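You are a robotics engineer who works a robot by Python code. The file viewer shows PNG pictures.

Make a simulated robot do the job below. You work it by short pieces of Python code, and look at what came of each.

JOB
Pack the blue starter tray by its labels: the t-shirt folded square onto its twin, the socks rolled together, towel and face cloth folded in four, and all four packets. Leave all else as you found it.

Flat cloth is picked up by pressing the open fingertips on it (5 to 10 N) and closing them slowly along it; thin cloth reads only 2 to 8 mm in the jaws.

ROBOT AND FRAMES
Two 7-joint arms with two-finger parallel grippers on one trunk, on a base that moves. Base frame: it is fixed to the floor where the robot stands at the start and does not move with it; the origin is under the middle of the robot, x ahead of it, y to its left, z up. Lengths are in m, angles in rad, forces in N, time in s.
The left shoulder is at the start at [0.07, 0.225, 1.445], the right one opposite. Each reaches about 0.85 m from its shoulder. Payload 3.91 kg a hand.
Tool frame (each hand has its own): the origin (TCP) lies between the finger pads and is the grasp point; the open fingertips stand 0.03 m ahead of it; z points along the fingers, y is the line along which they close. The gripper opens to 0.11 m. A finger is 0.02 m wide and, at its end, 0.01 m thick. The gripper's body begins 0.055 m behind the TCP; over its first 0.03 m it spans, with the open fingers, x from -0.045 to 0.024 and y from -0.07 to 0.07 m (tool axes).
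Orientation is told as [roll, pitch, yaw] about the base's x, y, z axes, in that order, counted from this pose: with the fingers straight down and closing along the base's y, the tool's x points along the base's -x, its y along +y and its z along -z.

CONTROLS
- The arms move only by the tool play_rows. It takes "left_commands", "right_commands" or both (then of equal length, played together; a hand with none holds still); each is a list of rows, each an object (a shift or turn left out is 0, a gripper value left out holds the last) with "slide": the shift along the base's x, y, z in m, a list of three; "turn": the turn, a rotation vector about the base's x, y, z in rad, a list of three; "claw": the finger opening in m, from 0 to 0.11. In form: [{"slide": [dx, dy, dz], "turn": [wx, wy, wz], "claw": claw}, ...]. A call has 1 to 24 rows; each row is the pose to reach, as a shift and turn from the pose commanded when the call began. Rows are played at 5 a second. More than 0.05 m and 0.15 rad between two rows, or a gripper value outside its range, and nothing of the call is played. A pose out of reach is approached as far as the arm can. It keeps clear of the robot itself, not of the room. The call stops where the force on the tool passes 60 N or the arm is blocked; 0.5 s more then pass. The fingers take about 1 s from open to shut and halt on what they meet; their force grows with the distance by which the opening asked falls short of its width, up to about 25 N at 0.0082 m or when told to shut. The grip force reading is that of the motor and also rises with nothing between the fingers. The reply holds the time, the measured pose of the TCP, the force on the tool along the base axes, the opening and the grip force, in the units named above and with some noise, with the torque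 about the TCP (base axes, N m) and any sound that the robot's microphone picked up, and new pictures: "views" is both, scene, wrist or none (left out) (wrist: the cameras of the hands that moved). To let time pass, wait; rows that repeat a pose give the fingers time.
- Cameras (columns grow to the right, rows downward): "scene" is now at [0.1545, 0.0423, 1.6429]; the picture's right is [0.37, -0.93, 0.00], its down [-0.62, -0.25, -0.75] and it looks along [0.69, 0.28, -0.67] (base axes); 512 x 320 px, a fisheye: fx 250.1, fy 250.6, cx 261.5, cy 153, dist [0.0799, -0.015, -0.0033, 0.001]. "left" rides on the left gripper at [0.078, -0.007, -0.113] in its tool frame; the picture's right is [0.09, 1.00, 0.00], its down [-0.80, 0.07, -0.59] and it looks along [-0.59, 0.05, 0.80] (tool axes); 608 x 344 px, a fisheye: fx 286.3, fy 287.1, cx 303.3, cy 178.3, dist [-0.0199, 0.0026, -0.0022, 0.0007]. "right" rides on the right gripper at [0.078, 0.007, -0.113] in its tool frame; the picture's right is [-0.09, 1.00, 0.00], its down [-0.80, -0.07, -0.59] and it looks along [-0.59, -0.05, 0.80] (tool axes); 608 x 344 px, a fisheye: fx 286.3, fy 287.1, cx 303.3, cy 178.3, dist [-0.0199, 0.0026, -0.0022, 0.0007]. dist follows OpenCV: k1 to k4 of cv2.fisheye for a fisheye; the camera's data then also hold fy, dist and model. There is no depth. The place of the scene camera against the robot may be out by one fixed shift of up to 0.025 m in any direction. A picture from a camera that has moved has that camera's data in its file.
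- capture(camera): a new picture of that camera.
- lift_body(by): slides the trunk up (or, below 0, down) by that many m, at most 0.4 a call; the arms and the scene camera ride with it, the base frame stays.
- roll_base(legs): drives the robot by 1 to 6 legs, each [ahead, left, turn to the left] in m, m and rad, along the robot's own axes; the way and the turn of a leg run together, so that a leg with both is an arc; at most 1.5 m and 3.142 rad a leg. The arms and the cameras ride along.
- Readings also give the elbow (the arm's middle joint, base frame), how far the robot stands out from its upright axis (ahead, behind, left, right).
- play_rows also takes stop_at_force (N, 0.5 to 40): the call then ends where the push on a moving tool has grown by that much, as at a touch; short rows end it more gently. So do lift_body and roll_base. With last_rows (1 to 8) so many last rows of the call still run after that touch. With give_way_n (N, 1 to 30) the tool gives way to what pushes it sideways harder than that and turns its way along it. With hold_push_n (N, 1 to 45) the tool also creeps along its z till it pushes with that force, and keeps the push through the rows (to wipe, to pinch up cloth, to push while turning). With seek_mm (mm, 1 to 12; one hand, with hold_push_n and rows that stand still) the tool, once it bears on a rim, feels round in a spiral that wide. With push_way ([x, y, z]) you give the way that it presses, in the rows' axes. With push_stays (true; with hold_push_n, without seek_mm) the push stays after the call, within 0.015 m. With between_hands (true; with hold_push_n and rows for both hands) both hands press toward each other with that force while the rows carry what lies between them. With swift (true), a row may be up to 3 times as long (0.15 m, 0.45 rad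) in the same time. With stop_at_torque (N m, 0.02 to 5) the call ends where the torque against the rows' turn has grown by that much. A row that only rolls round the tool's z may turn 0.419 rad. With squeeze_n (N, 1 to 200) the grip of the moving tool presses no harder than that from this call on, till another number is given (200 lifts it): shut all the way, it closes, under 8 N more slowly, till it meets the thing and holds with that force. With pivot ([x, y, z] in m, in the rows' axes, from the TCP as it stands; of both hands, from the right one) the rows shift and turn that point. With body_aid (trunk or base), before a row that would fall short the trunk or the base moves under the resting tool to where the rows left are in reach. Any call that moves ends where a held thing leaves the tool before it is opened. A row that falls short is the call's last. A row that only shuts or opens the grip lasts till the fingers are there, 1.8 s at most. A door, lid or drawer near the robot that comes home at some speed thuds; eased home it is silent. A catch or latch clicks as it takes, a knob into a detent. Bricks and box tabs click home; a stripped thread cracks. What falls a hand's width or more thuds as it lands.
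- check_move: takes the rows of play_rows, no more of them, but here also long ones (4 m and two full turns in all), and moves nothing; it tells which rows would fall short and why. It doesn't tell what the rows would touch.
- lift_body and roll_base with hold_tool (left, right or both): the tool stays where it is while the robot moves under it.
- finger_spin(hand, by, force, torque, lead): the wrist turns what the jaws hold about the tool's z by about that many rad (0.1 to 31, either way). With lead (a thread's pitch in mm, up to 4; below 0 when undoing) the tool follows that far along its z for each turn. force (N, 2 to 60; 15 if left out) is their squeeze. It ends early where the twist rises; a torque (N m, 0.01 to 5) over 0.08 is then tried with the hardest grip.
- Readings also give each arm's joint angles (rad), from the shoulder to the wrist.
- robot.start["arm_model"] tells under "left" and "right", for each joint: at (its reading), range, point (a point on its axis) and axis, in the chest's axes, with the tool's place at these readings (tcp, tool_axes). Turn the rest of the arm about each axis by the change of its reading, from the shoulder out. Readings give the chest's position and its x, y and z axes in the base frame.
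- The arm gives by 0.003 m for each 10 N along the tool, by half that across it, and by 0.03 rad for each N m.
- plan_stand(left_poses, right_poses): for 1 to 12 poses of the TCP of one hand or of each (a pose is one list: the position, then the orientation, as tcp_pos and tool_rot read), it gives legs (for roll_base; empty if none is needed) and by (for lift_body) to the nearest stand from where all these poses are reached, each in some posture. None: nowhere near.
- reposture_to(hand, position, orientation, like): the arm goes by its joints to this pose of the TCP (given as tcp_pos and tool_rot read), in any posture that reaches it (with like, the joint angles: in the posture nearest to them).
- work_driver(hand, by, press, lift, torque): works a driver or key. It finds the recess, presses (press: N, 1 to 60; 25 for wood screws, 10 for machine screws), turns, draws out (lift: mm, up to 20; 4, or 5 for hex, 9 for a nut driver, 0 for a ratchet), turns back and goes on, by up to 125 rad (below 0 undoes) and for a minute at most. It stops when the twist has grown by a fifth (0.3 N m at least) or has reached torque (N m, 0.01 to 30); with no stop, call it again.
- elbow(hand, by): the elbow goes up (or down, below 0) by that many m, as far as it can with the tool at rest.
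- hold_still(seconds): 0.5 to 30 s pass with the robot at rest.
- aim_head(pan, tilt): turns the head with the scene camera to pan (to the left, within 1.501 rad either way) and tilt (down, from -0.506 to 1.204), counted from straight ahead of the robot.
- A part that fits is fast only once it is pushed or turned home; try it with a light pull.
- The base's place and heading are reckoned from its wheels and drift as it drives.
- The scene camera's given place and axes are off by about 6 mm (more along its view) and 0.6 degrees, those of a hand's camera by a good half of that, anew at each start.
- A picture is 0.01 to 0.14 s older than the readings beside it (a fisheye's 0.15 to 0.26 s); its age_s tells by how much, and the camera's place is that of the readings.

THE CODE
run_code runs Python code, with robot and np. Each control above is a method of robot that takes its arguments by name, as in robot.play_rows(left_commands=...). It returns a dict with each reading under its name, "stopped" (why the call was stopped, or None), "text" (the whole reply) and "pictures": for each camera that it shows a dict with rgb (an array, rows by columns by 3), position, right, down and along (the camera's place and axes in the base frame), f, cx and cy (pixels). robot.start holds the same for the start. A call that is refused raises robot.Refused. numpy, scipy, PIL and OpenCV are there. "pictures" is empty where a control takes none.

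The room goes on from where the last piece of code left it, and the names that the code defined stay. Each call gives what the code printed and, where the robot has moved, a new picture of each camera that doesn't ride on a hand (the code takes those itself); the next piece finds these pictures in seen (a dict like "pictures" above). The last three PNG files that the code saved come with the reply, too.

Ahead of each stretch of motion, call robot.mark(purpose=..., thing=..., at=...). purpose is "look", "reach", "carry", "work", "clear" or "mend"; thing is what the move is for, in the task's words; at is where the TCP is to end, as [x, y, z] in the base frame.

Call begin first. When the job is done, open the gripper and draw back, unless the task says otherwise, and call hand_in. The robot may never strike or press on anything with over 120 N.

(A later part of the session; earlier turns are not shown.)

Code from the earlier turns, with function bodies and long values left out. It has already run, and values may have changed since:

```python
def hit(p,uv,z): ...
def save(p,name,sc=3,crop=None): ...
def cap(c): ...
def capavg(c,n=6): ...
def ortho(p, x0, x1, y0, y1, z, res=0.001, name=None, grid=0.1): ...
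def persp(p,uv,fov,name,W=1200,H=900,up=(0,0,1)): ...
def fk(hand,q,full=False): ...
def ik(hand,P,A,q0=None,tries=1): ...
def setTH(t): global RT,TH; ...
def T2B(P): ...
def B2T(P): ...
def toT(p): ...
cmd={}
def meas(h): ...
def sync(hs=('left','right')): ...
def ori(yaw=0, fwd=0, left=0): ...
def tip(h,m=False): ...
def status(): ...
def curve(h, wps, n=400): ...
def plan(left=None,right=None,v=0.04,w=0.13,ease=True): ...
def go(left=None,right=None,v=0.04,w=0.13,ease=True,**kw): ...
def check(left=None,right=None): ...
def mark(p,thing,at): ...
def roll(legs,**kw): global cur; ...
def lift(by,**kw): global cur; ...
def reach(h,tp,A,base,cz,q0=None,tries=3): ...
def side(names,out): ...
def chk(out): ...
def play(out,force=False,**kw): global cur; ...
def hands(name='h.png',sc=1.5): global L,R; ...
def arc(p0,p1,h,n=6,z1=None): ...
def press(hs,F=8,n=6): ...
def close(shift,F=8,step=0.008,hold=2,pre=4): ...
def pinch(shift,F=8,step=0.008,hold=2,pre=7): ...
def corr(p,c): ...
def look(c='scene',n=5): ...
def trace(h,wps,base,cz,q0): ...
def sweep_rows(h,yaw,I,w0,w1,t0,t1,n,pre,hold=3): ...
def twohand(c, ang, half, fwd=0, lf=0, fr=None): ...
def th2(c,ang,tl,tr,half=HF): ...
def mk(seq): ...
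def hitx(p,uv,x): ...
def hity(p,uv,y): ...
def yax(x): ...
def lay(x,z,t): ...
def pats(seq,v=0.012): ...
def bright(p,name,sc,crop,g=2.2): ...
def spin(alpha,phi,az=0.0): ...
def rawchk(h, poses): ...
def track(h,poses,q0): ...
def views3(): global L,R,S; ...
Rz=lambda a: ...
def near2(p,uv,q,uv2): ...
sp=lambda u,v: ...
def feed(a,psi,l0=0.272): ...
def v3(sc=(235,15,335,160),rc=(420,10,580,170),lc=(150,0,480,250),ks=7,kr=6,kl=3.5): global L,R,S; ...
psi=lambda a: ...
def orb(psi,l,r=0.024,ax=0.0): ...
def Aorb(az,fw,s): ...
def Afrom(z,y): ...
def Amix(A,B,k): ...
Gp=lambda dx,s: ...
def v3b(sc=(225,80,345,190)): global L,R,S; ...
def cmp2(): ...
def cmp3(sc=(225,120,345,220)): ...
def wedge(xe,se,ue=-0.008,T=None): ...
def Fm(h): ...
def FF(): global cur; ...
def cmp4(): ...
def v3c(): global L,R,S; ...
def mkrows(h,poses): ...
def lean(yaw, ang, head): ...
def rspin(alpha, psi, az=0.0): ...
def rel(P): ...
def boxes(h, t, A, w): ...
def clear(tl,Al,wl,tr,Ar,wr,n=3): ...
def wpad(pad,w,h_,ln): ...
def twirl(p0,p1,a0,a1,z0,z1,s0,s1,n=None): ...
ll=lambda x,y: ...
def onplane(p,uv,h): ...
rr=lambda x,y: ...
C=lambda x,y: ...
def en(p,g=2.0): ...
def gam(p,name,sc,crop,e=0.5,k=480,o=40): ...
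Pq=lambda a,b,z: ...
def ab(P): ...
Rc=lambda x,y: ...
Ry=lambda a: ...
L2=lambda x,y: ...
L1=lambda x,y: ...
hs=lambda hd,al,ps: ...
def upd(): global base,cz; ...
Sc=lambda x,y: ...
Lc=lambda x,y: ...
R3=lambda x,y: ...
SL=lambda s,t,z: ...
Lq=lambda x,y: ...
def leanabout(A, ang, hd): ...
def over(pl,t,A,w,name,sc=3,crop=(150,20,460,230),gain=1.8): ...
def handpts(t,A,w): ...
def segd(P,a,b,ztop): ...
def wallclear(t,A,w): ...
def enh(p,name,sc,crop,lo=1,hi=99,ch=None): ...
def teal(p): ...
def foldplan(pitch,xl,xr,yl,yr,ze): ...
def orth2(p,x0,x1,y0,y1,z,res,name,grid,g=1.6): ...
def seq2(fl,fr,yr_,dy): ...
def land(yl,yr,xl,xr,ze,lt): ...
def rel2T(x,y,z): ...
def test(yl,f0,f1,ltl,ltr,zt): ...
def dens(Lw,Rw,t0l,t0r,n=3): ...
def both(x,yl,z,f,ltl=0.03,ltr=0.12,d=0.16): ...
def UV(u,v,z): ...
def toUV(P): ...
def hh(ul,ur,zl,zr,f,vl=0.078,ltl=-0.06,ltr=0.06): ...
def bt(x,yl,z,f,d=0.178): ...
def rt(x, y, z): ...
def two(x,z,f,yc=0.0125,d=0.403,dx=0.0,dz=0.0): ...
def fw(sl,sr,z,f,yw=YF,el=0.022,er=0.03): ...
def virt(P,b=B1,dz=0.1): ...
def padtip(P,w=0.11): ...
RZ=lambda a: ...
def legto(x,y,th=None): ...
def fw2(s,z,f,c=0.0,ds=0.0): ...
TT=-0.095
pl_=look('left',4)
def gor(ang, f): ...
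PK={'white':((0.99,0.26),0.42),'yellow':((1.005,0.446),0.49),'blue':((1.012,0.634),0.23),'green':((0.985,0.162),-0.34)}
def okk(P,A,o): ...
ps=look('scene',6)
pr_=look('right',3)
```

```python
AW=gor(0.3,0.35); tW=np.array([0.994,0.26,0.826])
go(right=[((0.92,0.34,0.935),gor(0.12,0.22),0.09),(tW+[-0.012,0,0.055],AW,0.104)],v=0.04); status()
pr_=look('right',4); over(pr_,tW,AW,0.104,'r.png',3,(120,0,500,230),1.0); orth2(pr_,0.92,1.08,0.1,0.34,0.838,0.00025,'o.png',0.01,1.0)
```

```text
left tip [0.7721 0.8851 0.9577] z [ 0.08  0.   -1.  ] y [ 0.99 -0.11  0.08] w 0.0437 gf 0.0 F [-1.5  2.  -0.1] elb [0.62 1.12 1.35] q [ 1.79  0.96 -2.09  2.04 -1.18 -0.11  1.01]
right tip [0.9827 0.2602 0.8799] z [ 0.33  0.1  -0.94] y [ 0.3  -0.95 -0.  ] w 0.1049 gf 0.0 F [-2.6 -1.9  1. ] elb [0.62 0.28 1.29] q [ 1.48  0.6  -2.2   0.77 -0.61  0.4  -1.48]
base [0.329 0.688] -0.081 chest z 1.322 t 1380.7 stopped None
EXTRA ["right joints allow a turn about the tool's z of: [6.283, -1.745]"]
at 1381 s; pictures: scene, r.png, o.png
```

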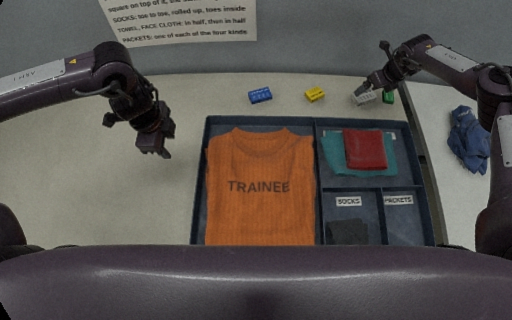

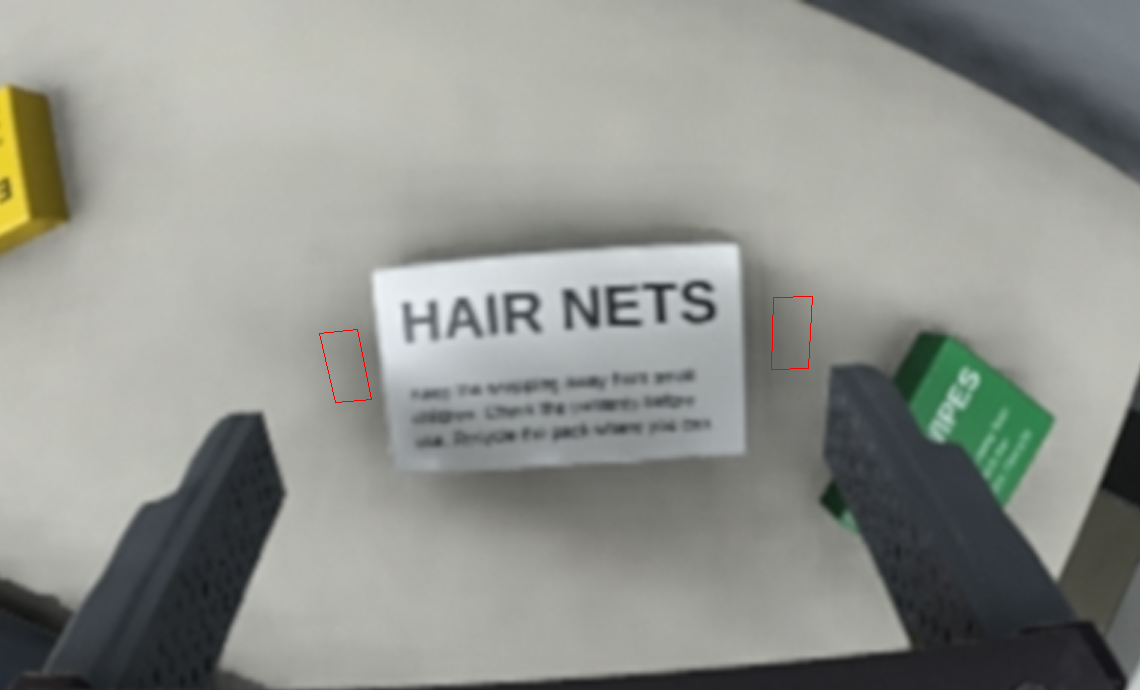

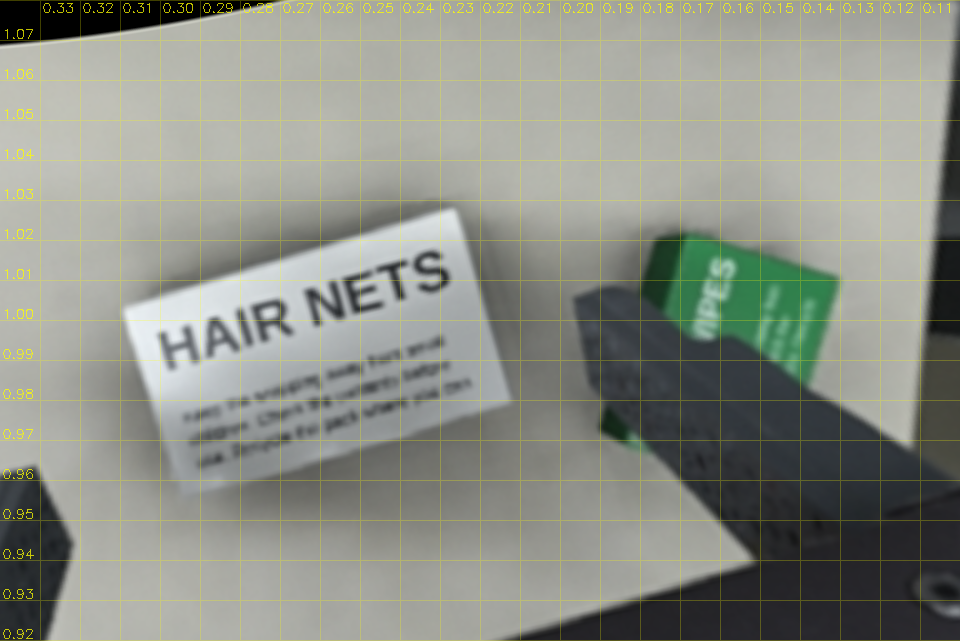

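```python
AW=gor(0.29,0.35); tW=np.array([0.9945,0.261,0.8275])
go(right=[(tW,AW,None)],v=0.025)
play({'right':[(cmd['right'][0],AW,0.0)]},force=True,squeeze_n=4); status()
def PC(x,dv=0.0,z=0.9): return np.array([x,0.264-(x-0.55)*0.095+dv,z])
mark('carry','packet (hair nets)',PC(0.6,0,0.834))
AT=gor(TT,0.35)
go(right=[(tW+[-0.008,0,0.05],AW,None),((0.9,0.26,0.925),gor(0.17,0.35),None),((0.7,0.26,0.925),gor(-0.03,0.35),None),(PC(0.595,0,0.895),AT,None)],v=0.04); status()
pr_=look('right',4); bright(pr_,'r.png',2,None,1.3); orth2(pr_,0.42,0.7,0.14,0.38,0.858,0.0003,'o.png',0.01,1.8); orth2(pr_,0.42,0.7,0.14,0.38,0.826,0.0003,'o2.png',0.01,1.8)
```

```text
left tip [0.7721 0.8853 0.9577] z [ 0.08  0.   -1.  ] y [ 0.99 -0.11  0.08] w 0.0437 gf 0.1 F [-1.2  0.9 -1.9] elb [0.62 1.12 1.35] q [ 1.79  0.96 -2.09  2.04 -1.18 -0.11  1.01]
right tip [0.9967 0.2614 0.8259] z [ 0.32  0.1  -0.94] y [ 0.29 -0.96 -0.  ] w 0.0842 gf 2.7 F [-2.8 -1.3  1.3] elb [0.64 0.34 1.22] q [ 1.25  0.36 -2.26  0.32 -0.5   0.6  -1.44]
base [0.329 0.688] -0.081 chest z 1.322 t 1384.0 stopped None
EXTRA ["right joints allow a turn about the tool's z of: [4.538, -1.92]"]
left tip [0.7723 0.8848 0.9577] z [ 0.08  0.   -1.  ] y [ 0.99 -0.11  0.08] w 0.0437 gf 0.1 F [-1.   1.3 -0.4] elb [0.62 1.12 1.35] q [ 1.79  0.95 -2.09  2.02 -1.18 -0.1   1.01]
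right tip [0.5944 0.2607 0.8945] z [ 0.34 -0.03 -0.94] y [-0.09 -1.   -0.  ] w 0.0842 gf 2.9 F [-1.7 -0.9 -0.3] elb [0.25 0.18 1.32] q [ 1.53  1.97 -2.2   2.25 -0.62 -0.42 -1.56]
base [0.329 0.688] -0.081 chest z 1.3223 t 1387.0 stopped None
EXTRA ["right joints allow a turn about the tool's z of: [4.887, -1.396]"]
at 1387 s; pictures: scene, r.png, o.png, o2.png
```

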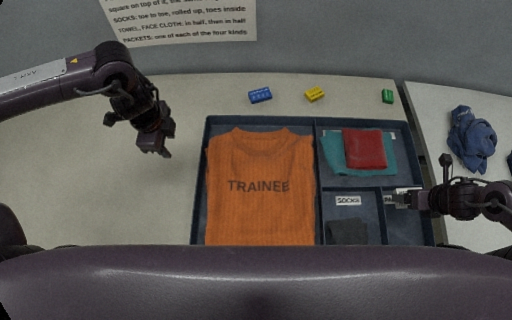

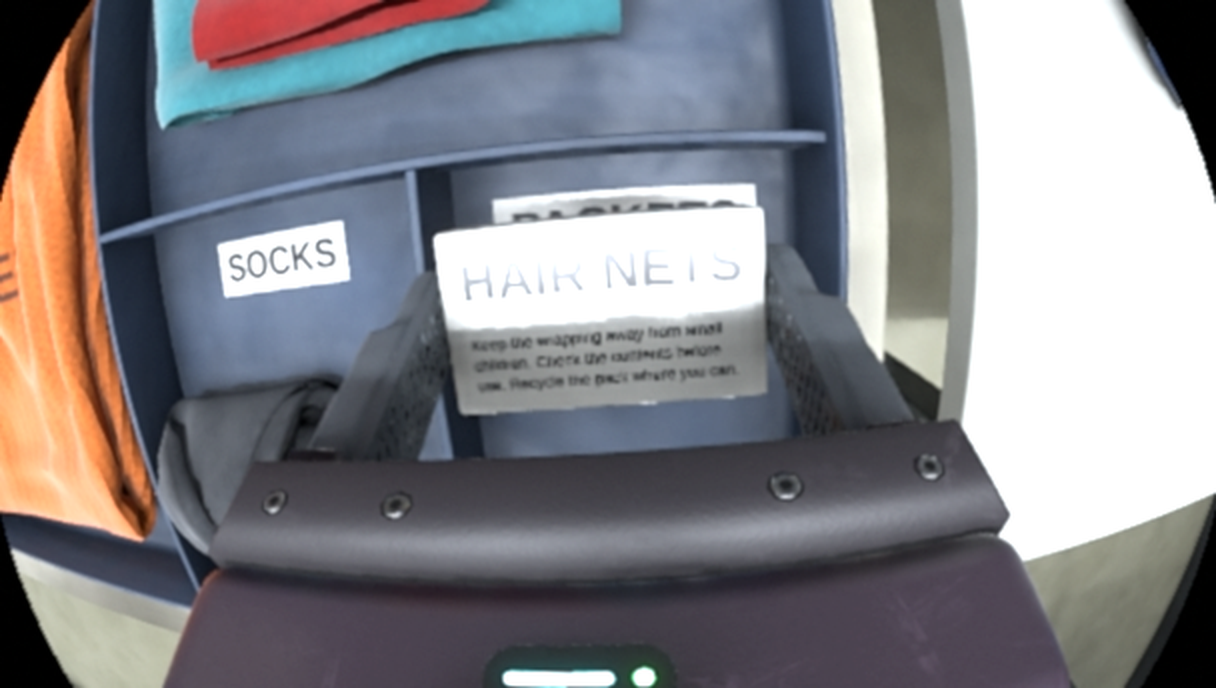

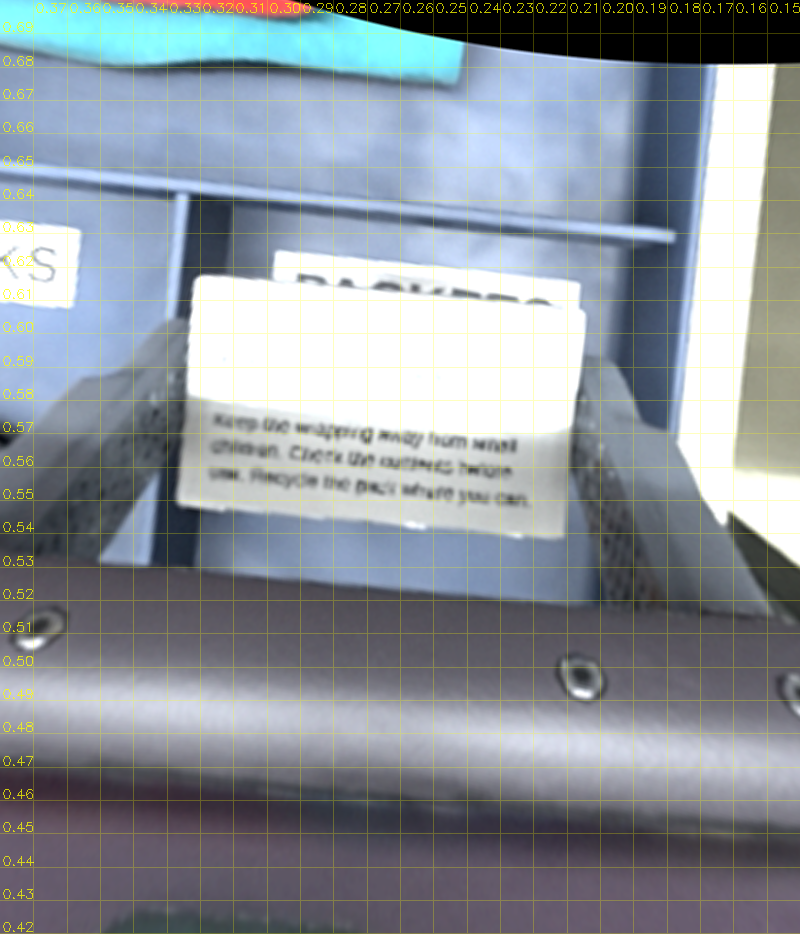

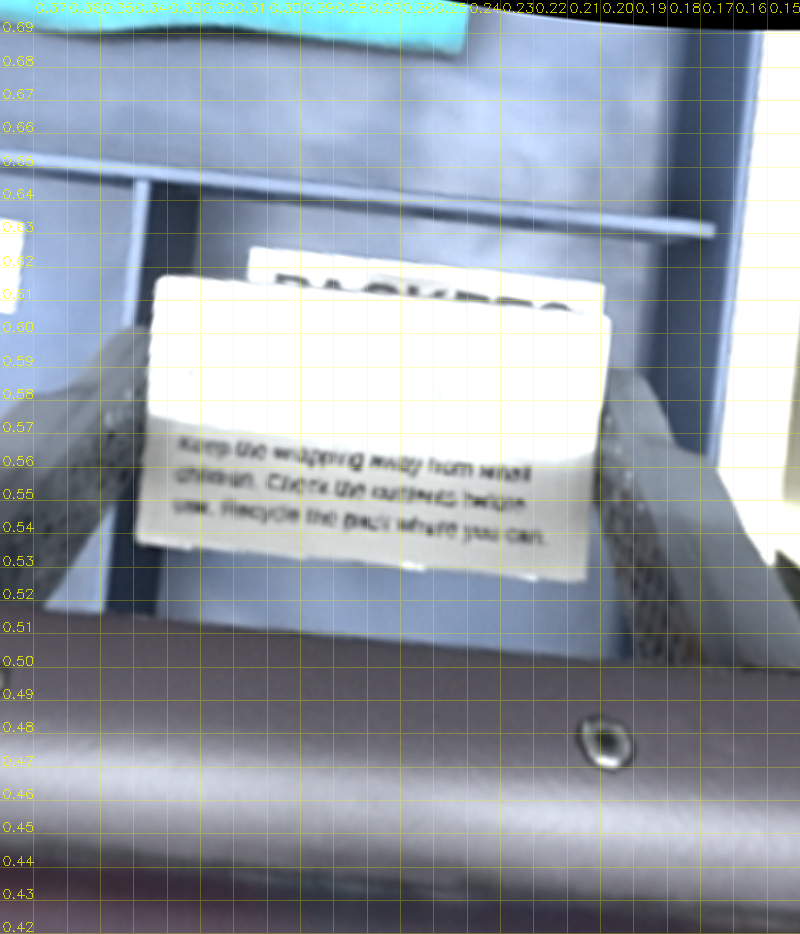

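```python
def PC(x,dv=0.0,z=0.9): return np.array([x,0.2575-(x-0.6)*0.095+dv,z])
def setdown(x,z,A,wopen,dv=0.0):
    ok=go(right=[(PC(x,dv,z+0.02),A,None)],v=0.02)
    ok=go(right=[(PC(x,dv,z),A,None)],v=0.008,stop_at_force=6); print('free',ok)
    play({'right':[(cmd['right'][0],cmd['right'][1],wopen)]},force=True); status()
setdown(0.605,0.834,AT,0.095)
AB=gor(0.23,0.38); tB=np.array([1.016,0.636,0.827])
mark('reach','packet (blue plasters)',tB)
go(right=[(PC(0.597,0,0.89),AT,None),((0.66,0.31,0.935),gor(-0.03,0.35),None),((0.88,0.53,0.935),gor(0.14,0.37),None),(tB+[-0.012,-0.003,0.055],AB,0.098)],v=0.04); status()
pr_=look('right',4); over(pr_,tB,AB,0.098,'r.png',3,(120,0,500,230),1.0); orth2(pr_,0.94,1.1,0.52,0.76,0.84,0.00025,'o.png',0.01,1.2)
ps=look('scene',4); bright(ps,'s.png',5,(290,70,450,250),1.8)
```

```text
free True
left tip [0.772  0.8847 0.9579] z [ 0.08  0.   -1.  ] y [ 0.99 -0.11  0.08] w 0.0437 gf 0.1 F [-1.5  1.3  0.5] elb [0.62 1.12 1.35] q [ 1.79  0.95 -2.09  2.03 -1.18 -0.1   1.01]
right tip [0.605  0.2582 0.8335] z [ 0.34 -0.03 -0.94] y [-0.09 -1.   -0.  ] w 0.0952 gf 0.1 F [-1.7 -1.3  1.1] elb [0.33 0.16 1.32] q [ 1.23  1.7  -2.16  2.08 -0.3  -0.4  -1.51]
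base [0.329 0.688] -0.081 chest z 1.3226 t 1390.5 stopped None
EXTRA ["right joints allow a turn about the tool's z of: [4.538, -1.396]"]
left tip [0.7725 0.8864 0.9575] z [ 0.08  0.   -1.  ] y [ 0.99 -0.11  0.08] w 0.0437 gf 0.1 F [-0.6 -0.1  1.7] elb [0.62 1.12 1.36] q [ 1.79  0.95 -2.09  2.04 -1.18 -0.11  1.01]
right tip [1.0048 0.6334 0.8815] z [ 0.36  0.09 -0.93] y [ 0.23 -0.97 -0.  ] w 0.0983 gf 0.1 F [-2.3 -0.   0.8] elb [0.67 0.45 1.25] q [ 1.33 -0.01 -1.79  0.69 -0.9  -0.14 -1.18]
base [0.329 0.688] -0.081 chest z 1.3234 t 1395.3 stopped None
EXTRA ["right joints allow a turn about the tool's z of: [5.411, -2.443]"]
at 1395 s; pictures: scene, r.png, o.png, s.png
```

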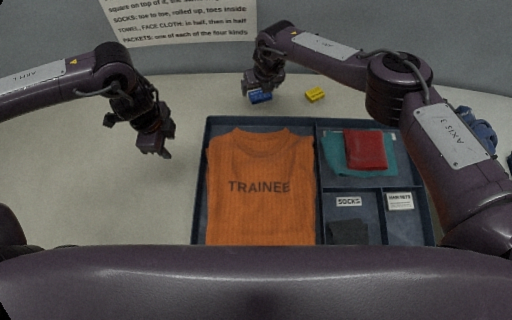

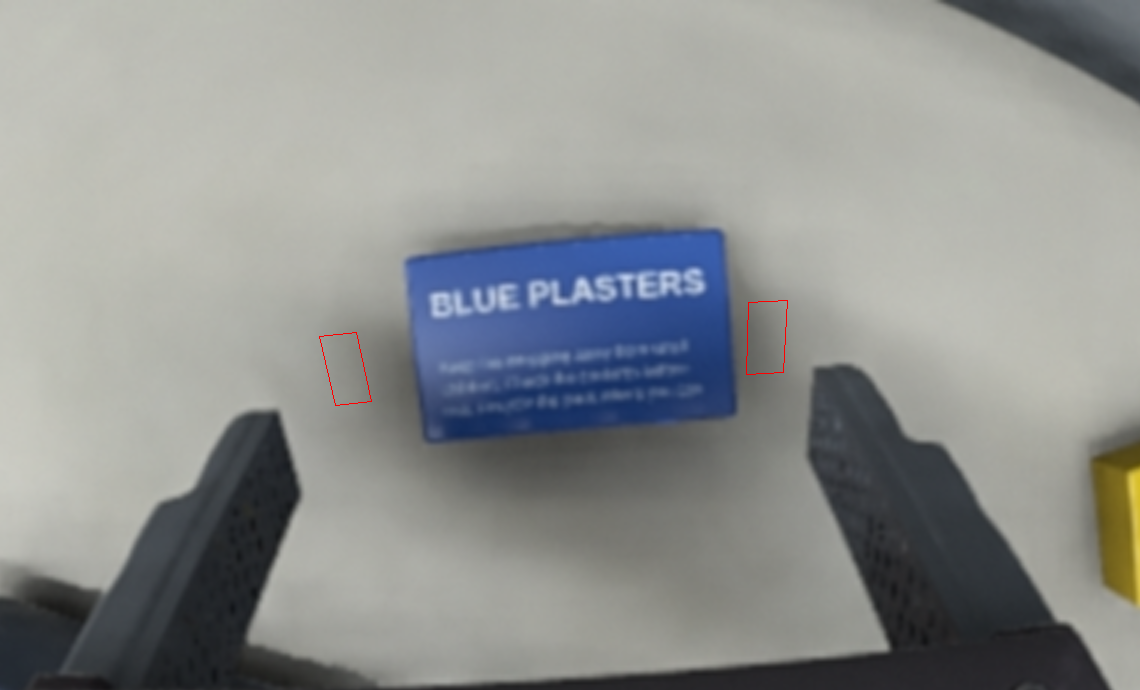

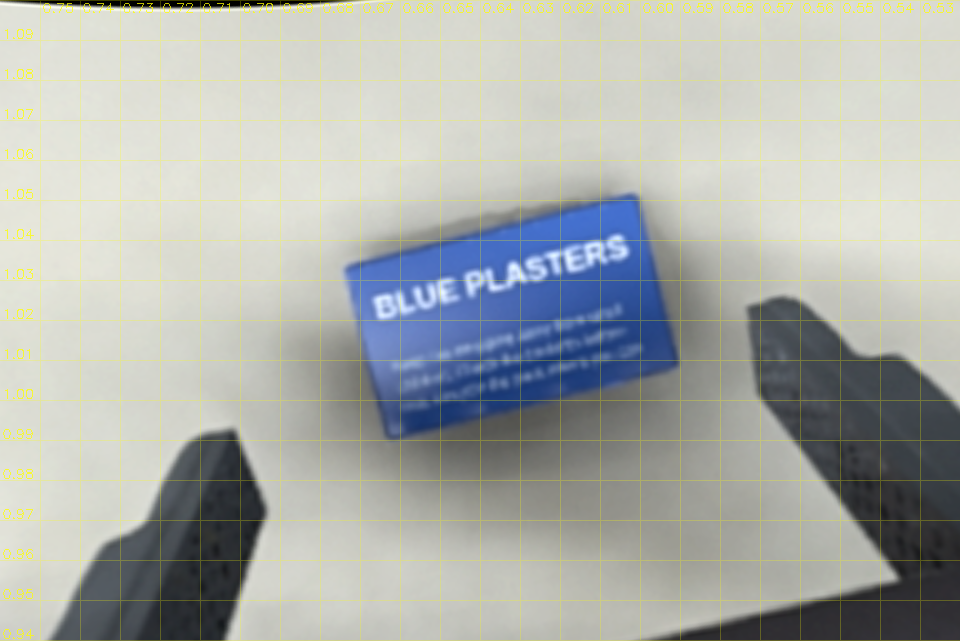

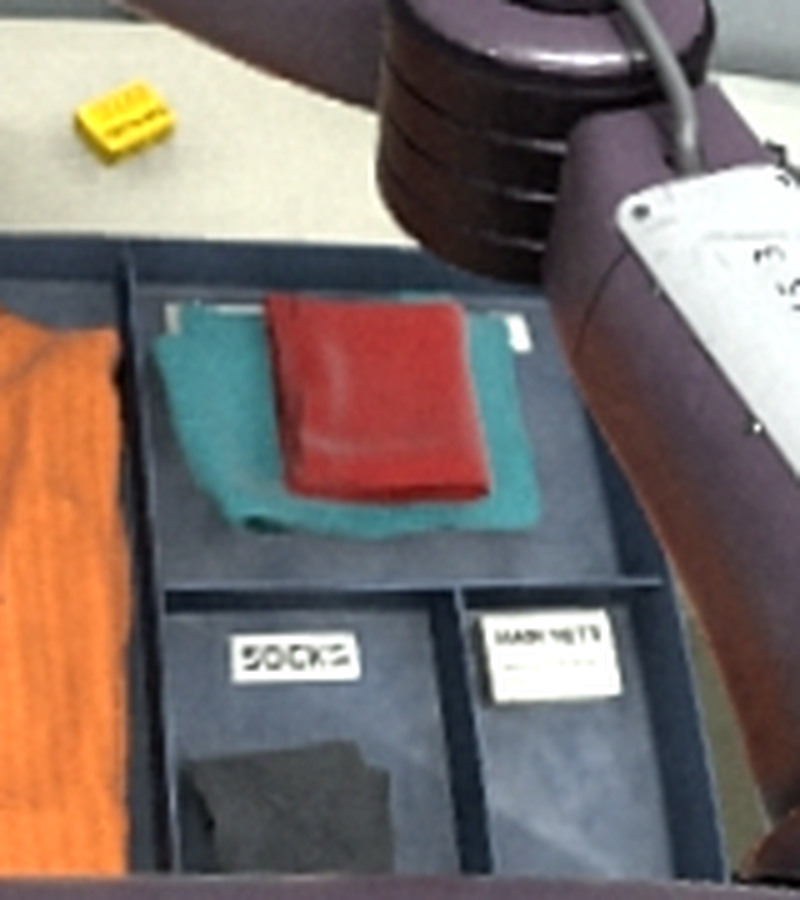

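```python
AB=gor(0.245,0.38); tB=np.array([1.0225,0.633,0.828])
go(right=[(tB,AB,0.095)],v=0.025)
play({'right':[(cmd['right'][0],AB,0.0)]},force=True,squeeze_n=4); status(); tBm=meas('right')[0]+0.03*AB[:,2]
offB=(tBm-np.array([1.0205,0.632,0]))@np.array([np.cos(0.245),np.sin(0.245),0]); print(offB,tBm)
mark('carry','packet (blue plasters)',PC(0.555,0,0.834))
AT=gor(TT,0.38)
go(right=[(tB+[-0.01,-0.003,0.05],AB,None),((0.9,0.54,0.925),gor(0.15,0.38),None),((0.66,0.33,0.925),gor(-0.03,0.38),None),(PC(0.547,0,0.89),AT,None)],v=0.04); status()
pr_=look('right',4); bright(pr_,'r.png',2,None,1.0); orth2(pr_,0.42,0.7,0.14,0.38,0.841,0.0003,'o.png',0.01,1.3)
```

```text
left tip [0.7725 0.8865 0.9574] z [ 0.08  0.   -1.  ] y [ 0.99 -0.11  0.08] w 0.0437 gf 0.1 F [-0.5  3.   0.8] elb [0.62 1.12 1.36] q [ 1.79  0.95 -2.09  2.04 -1.18 -0.11  1.01]
right tip [1.023  0.6338 0.8272] z [ 0.35  0.09 -0.93] y [ 0.25 -0.97 -0.  ] w 0.0745 gf 2.6 F [-1.2 -0.5  0.7] elb [0.64 0.54 1.21] q [ 1.21 -0.31 -2.52  0.19 -0.58  0.44 -0.81]
base [0.329 0.688] -0.081 chest z 1.3228 t 1400.0 stopped None
EXTRA ["right joints allow a turn about the tool's z of: [0.698, -2.269]"]
0.0030531850450151144 [1.0232 0.6337 0.8272]
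left tip [0.7725 0.8848 0.9578] z [ 0.08  0.   -1.  ] y [ 0.99 -0.11  0.08] w 0.0437 gf 0.0 F [-0.5  1.8  1.1] elb [0.62 1.12 1.35] q [ 1.79  0.95 -2.09  2.03 -1.18 -0.1   1.01]
right tip [0.5475 0.2635 0.8898] z [ 0.37 -0.03 -0.93] y [-0.1 -1.  -0. ] w 0.0745 gf 3.1 F [-2.5 -0.4  1.2] elb [0.26 0.19 1.38] q [ 1.    2.01 -1.99  2.32 -0.25 -0.38 -1.65]
base [0.329 0.688] -0.081 chest z 1.3217 t 1405.2 stopped None
EXTRA ["right joints allow a turn about the tool's z of: [4.887, -1.396]"]
at 1405 s; pictures: scene, r.png, o.png
```

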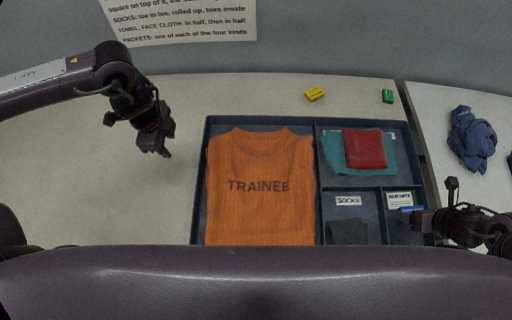

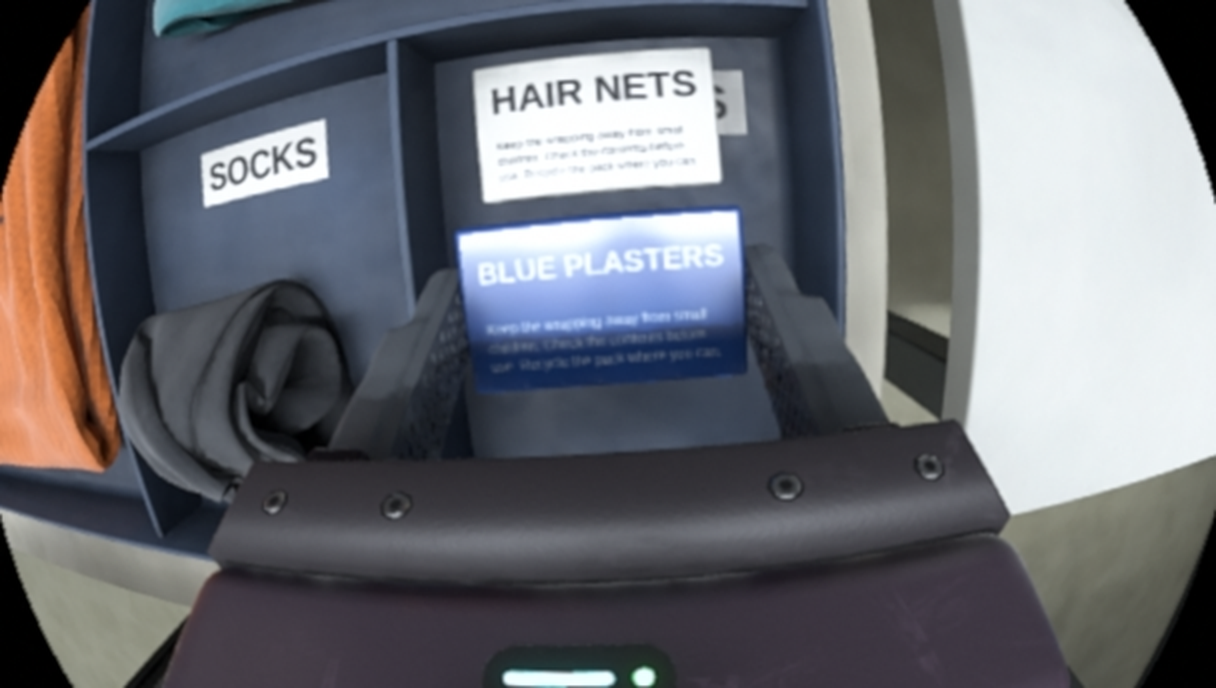

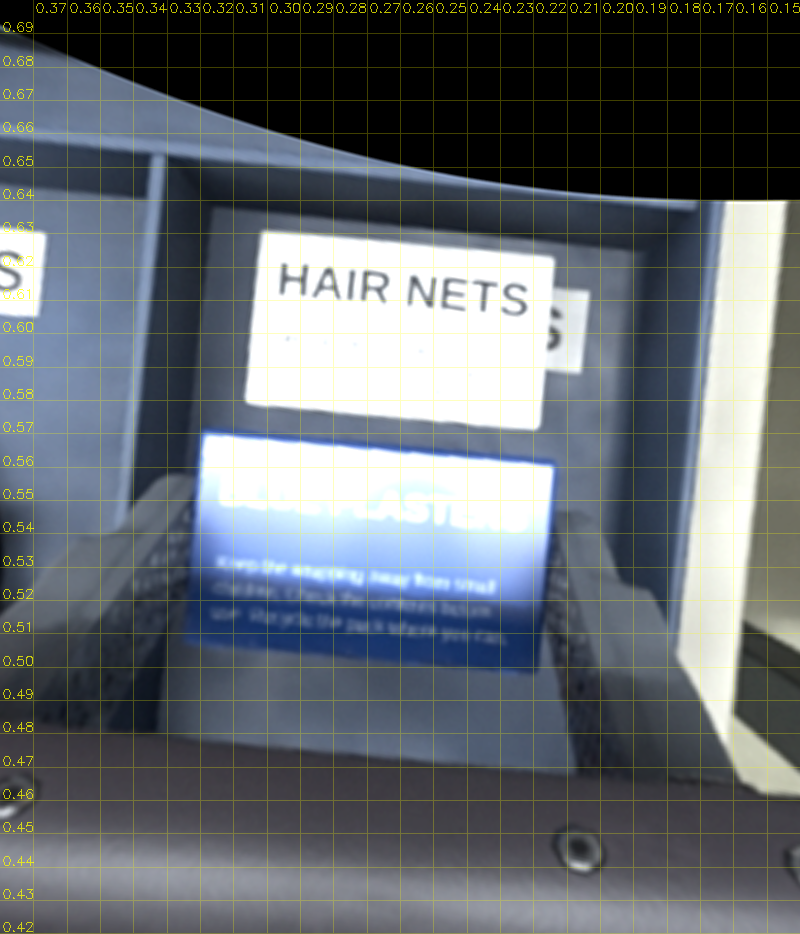

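```python
go(right=[(PC(0.549,0,0.855),AT,None)],v=0.02)
ok=go(right=[(PC(0.551,0,0.838),AT,None),(PC(0.559,0,0.8345),AT,None)],v=0.008,stop_at_force=6); print(ok)
play({'right':[(cmd['right'][0],cmd['right'][1],0.087)]},force=True); status()
AY=gor(0.49,0.28); tY=np.array([1.009,0.446,0.827])
mark('reach','packet (ear plugs)',tY)
go(right=[(PC(0.55,0,0.89),AT,None),((0.63,0.29,0.935),gor(0.02,0.35),None),((0.88,0.39,0.935),gor(0.33,0.3),None),(tY+[-0.01,-0.005,0.055],AY,0.087)],v=0.04); status()
pr_=look('right',4); over(pr_,tY,AY,0.087,'r.png',3,(120,0,500,230),1.0); orth2(pr_,0.93,1.09,0.33,0.57,0.842,0.00025,'o.png',0.01,1.2)
ps=look('scene',4); bright(ps,'s.png',5,(290,70,450,250),1.8)
```

```text
True
left tip [0.7723 0.8849 0.9579] z [ 0.08  0.   -1.  ] y [ 0.99 -0.11  0.08] w 0.0437 gf 0.0 F [-0.4  1.9  1. ] elb [0.62 1.12 1.35] q [ 1.79  0.95 -2.09  2.03 -1.18 -0.1   1.01]
right tip [0.5593 0.2627 0.834 ] z [ 0.37 -0.03 -0.93] y [-0.1 -1.  -0. ] w 0.0874 gf 0.0 F [-2.7 -2.2  0.8] elb [0.31 0.16 1.34] q [ 0.97  1.79 -2.09  2.15 -0.09 -0.4  -1.63]
base [0.329 0.688] -0.081 chest z 1.3217 t 1408.6 stopped None
EXTRA ["right joints allow a turn about the tool's z of: [4.712, -1.396]"]
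left tip [0.7723 0.8859 0.9576] z [ 0.08  0.   -1.  ] y [ 0.99 -0.11  0.08] w 0.0437 gf 0.1 F [-1.5  0.9 -1.1] elb [0.62 1.12 1.35] q [ 1.79  0.96 -2.09  2.04 -1.18 -0.11  1.01]
right tip [0.9999 0.4424 0.881 ] z [ 0.24  0.13 -0.96] y [ 0.47 -0.88 -0.  ] w 0.0874 gf 0.1 F [-2.  -0.7  0.2] elb [0.65 0.36 1.25] q [ 1.32  0.33 -1.65  0.66 -1.01  0.05 -1.8 ]
base [0.329 0.688] -0.081 chest z 1.3222 t 1413.1 stopped None
EXTRA ["right joints allow a turn about the tool's z of: [6.283, -1.92]"]
at 1413 s; pictures: scene, r.png, o.png, s.png
```

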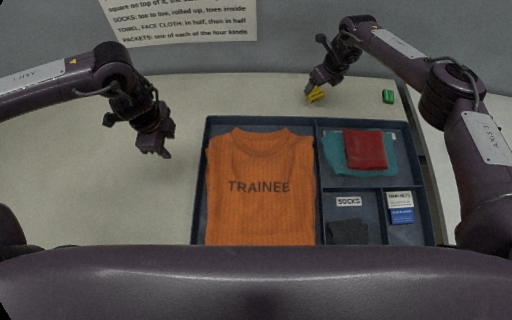

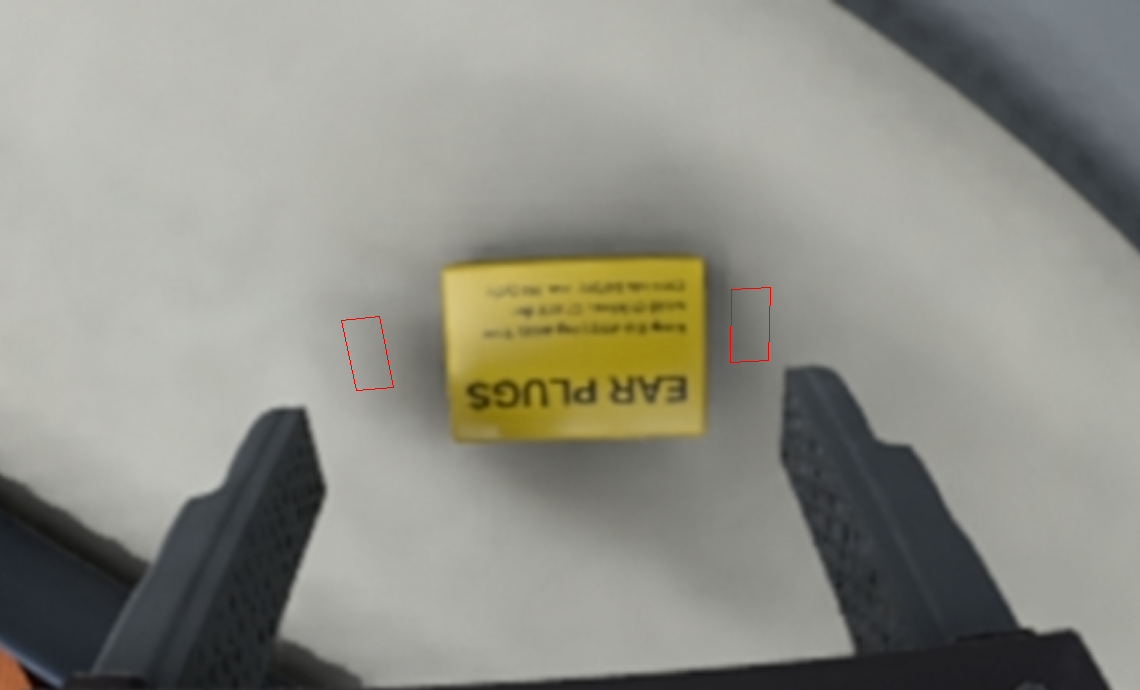

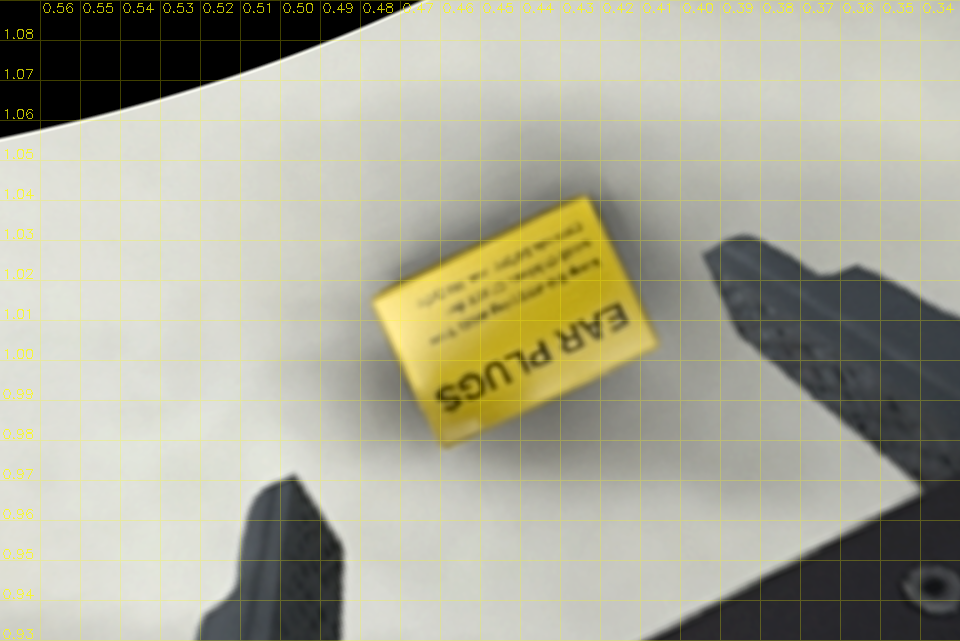

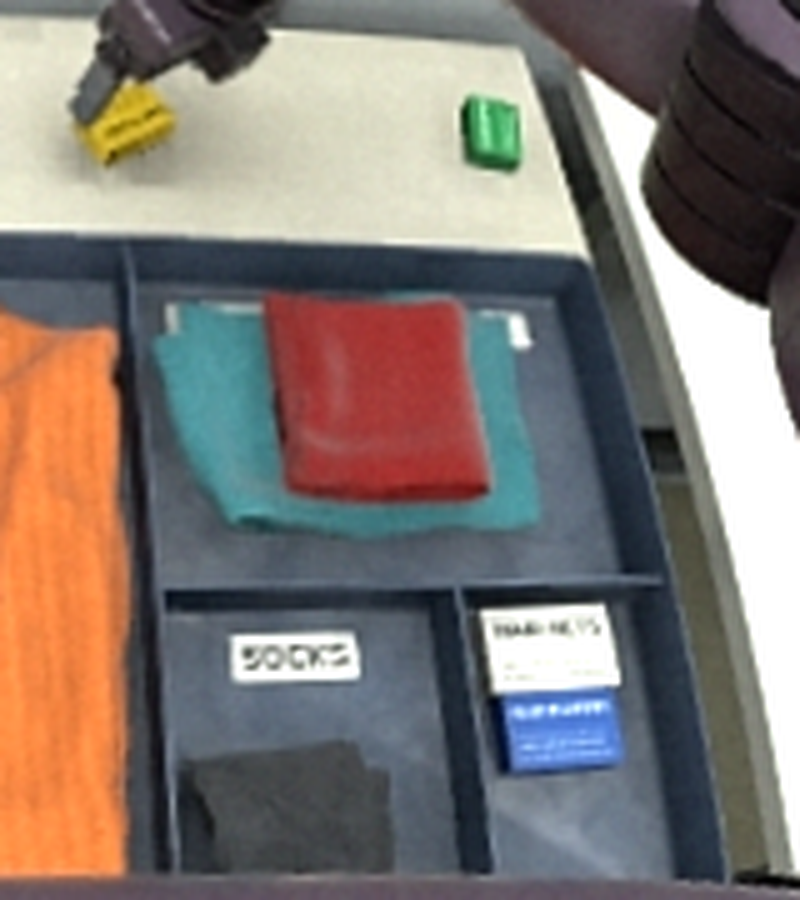

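```python
AY=gor(0.45,0.28); tY=np.array([1.0105,0.441,0.833])
go(right=[(tY,AY,0.08)],v=0.025)
play({'right':[(cmd['right'][0],AY,0.0)]},force=True,squeeze_n=4); status(); tYm=meas('right')[0]+0.03*AY[:,2]
offY=(tYm-np.array([1.0095,0.441,0]))@np.array([np.cos(0.45),np.sin(0.45),0]); print(offY,tYm)
mark('carry','packet (ear plugs)',PC(0.513,0.02,0.839))
AT=gor(TT,0.28)
go(right=[(tY+[-0.008,-0.003,0.05],AY,None),((0.89,0.41,0.93),gor(0.3,0.28),None),((0.64,0.32,0.93),gor(0.0,0.28),None),(PC(0.508,0.018,0.892),AT,None)],v=0.04); status()
pr_=look('right',4); bright(pr_,'r.png',2,None,1.2); orth2(pr_,0.4,0.64,0.14,0.38,0.858,0.0003,'o.png',0.01,1.8); orth2(pr_,0.4,0.64,0.14,0.38,0.845,0.0003,'o2.png',0.01,1.8)
```

```text
left tip [0.7725 0.8863 0.9575] z [ 0.08  0.   -1.  ] y [ 0.99 -0.11  0.08] w 0.0437 gf 0.0 F [-2.4  1.7 -0.5] elb [0.62 1.12 1.35] q [ 1.79  0.96 -2.09  2.04 -1.18 -0.11  1.01]
right tip [1.0135 0.4424 0.8315] z [ 0.24  0.12 -0.96] y [ 0.43 -0.9   0.  ] w 0.0593 gf 5.7 F [-2.9 -0.1  1.2] elb [0.66 0.44 1.22] q [ 1.24  0.02 -2.1   0.17 -0.81  0.47 -1.63]
base [0.329 0.688] -0.081 chest z 1.3222 t 1417.0 stopped None
EXTRA ["right joints allow a turn about the tool's z of: [4.538, -1.92]"]
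0.004425366473634477 [1.0137 0.4425 0.8316]
left tip [0.7723 0.8849 0.9578] z [ 0.08  0.   -1.  ] y [ 0.99 -0.11  0.08] w 0.0437 gf 0.1 F [-2.5  0.2 -1.5] elb [0.62 1.12 1.36] q [ 1.79  0.95 -2.09  2.02 -1.18 -0.1   1.01]
right tip [0.5079 0.286  0.8918] z [ 0.27 -0.02 -0.96] y [-0.09 -1.   -0.  ] w 0.0593 gf 5.0 F [-1.6 -1.   0.7] elb [0.25 0.19 1.38] q [ 1.    2.06 -2.02  2.4  -0.35 -0.42 -1.63]
base [0.329 0.688] -0.081 chest z 1.3235 t 1421.3 stopped None
EXTRA ["right joints allow a turn about the tool's z of: [4.887, -1.396]"]
at 1421 s; pictures: scene, r.png, o.png, o2.png
```

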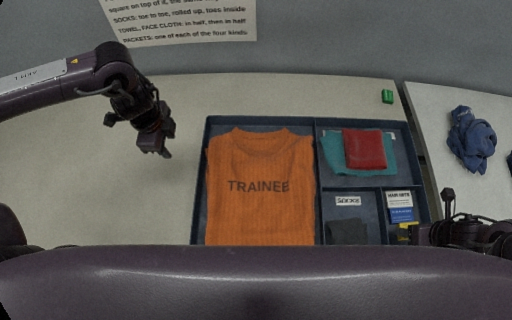

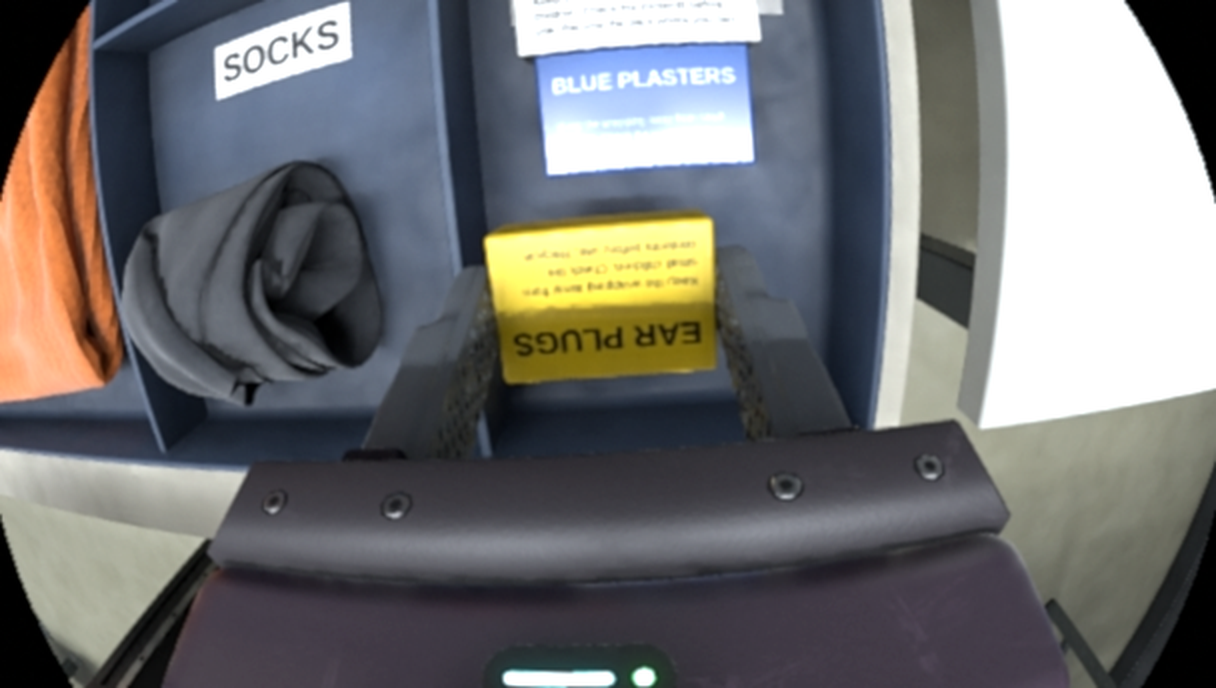

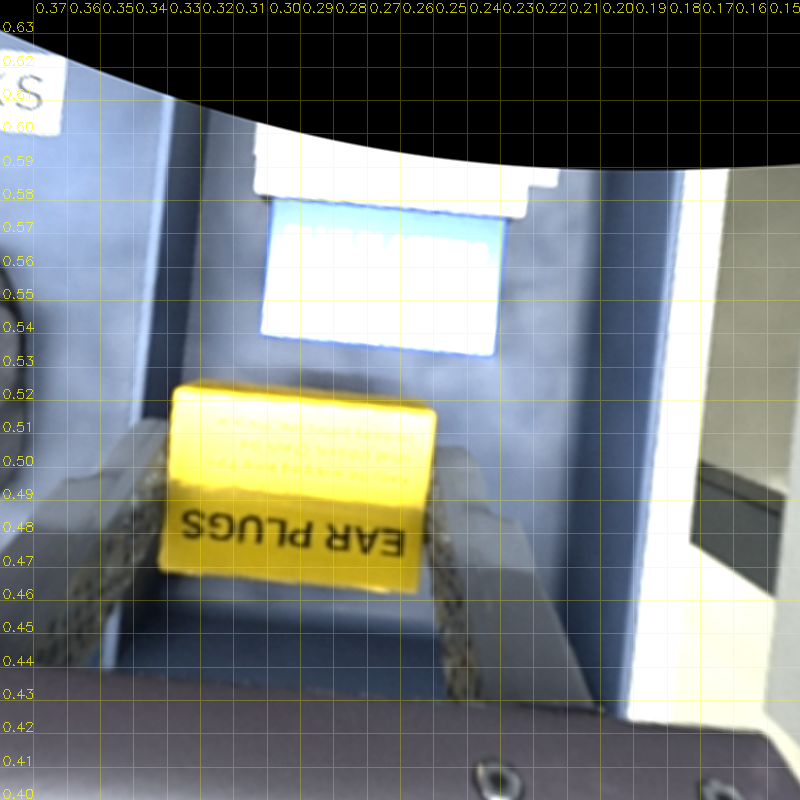

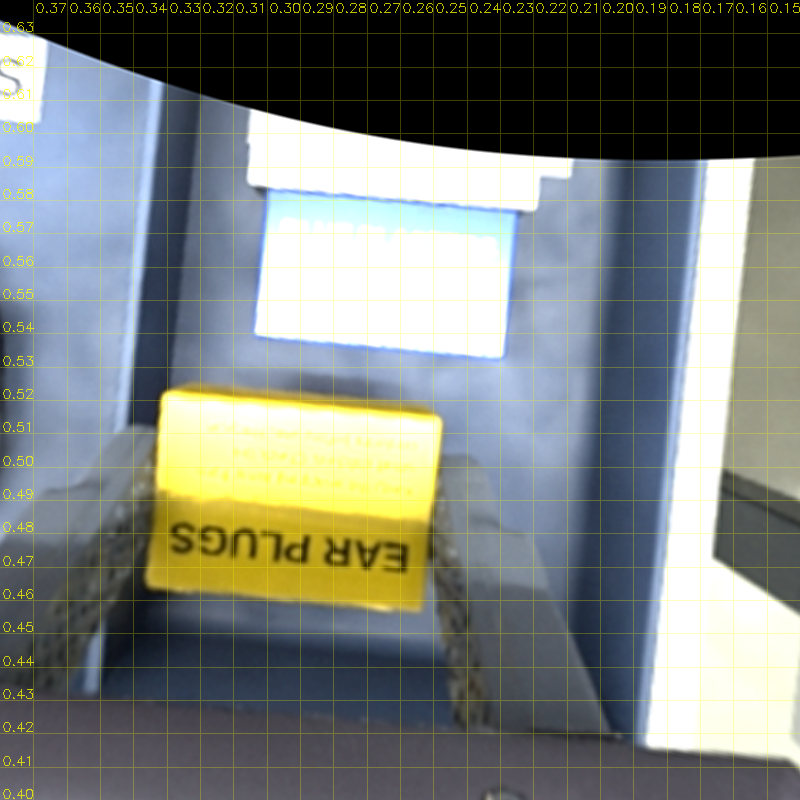

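```python
go(right=[(PC(0.512,0.018,0.86),AT,None)],v=0.02)
ok=go(right=[(PC(0.514,0.019,0.843),AT,None),(PC(0.518,0.021,0.8385),AT,None)],v=0.008,stop_at_force=6); print(ok)
play({'right':[(cmd['right'][0],cmd['right'][1],0.067)]},force=True); status()
AG=gor(-0.3,0.42); tG=np.array([0.992,0.159,0.83])
mark('reach','packet (lens wipes)',tG)
go(right=[(PC(0.512,0.021,0.89),AT,None),((0.6,0.26,0.935),gor(-0.12,0.32),None),((0.87,0.19,0.935),gor(-0.25,0.4),0.062),(tG+[-0.015,0.005,0.055],AG,0.06)],v=0.04); status()
pr_=look('right',4); over(pr_,tG,AG,0.06,'r.png',3,(120,0,500,230),1.0); orth2(pr_,0.91,1.07,0.05,0.29,0.843,0.00025,'o.png',0.01,1.2)
ps=look('scene',4); bright(ps,'s.png',5,(290,70,450,250),1.8)
```

```text
True
left tip [0.7722 0.8844 0.958 ] z [ 0.08  0.   -1.  ] y [ 0.99 -0.11  0.08] w 0.0437 gf 0.0 F [-2.1  1.9 -1.1] elb [0.62 1.12 1.36] q [ 1.79  0.95 -2.09  2.02 -1.18 -0.1   1.01]
right tip [0.5177 0.2861 0.8378] z [ 0.27 -0.03 -0.96] y [-0.1 -1.   0. ] w 0.0663 gf 0.0 F [-3.  -2.9  0.6] elb [0.3  0.17 1.35] q [ 0.98  1.83 -2.13  2.24 -0.18 -0.48 -1.62]
base [0.329 0.688] -0.081 chest z 1.3235 t 1424.5 stopped None
EXTRA ["right joints allow a turn about the tool's z of: [4.712, -1.396]"]
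left tip [0.7722 0.885  0.9578] z [ 0.08  0.   -1.  ] y [ 0.99 -0.11  0.08] w 0.0437 gf 0.1 F [-0.2  1.   2.1] elb [0.62 1.12 1.36] q [ 1.79  0.96 -2.09  2.03 -1.18 -0.11  1.01]
right tip [0.9777 0.1648 0.885 ] z [ 0.39 -0.12 -0.91] y [-0.29 -0.96 -0.  ] w 0.0589 gf 0.0 F [-0.8 -0.3  0.3] elb [0.59 0.26 1.25] q [ 1.25  0.7  -1.58  0.64 -0.83 -0.03 -1.42]
base [0.329 0.688] -0.081 chest z 1.3234 t 1429.0 stopped None
EXTRA ["right joints allow a turn about the tool's z of: [6.283, -2.269]"]
at 1429 s; pictures: scene, r.png, o.png, s.png
```

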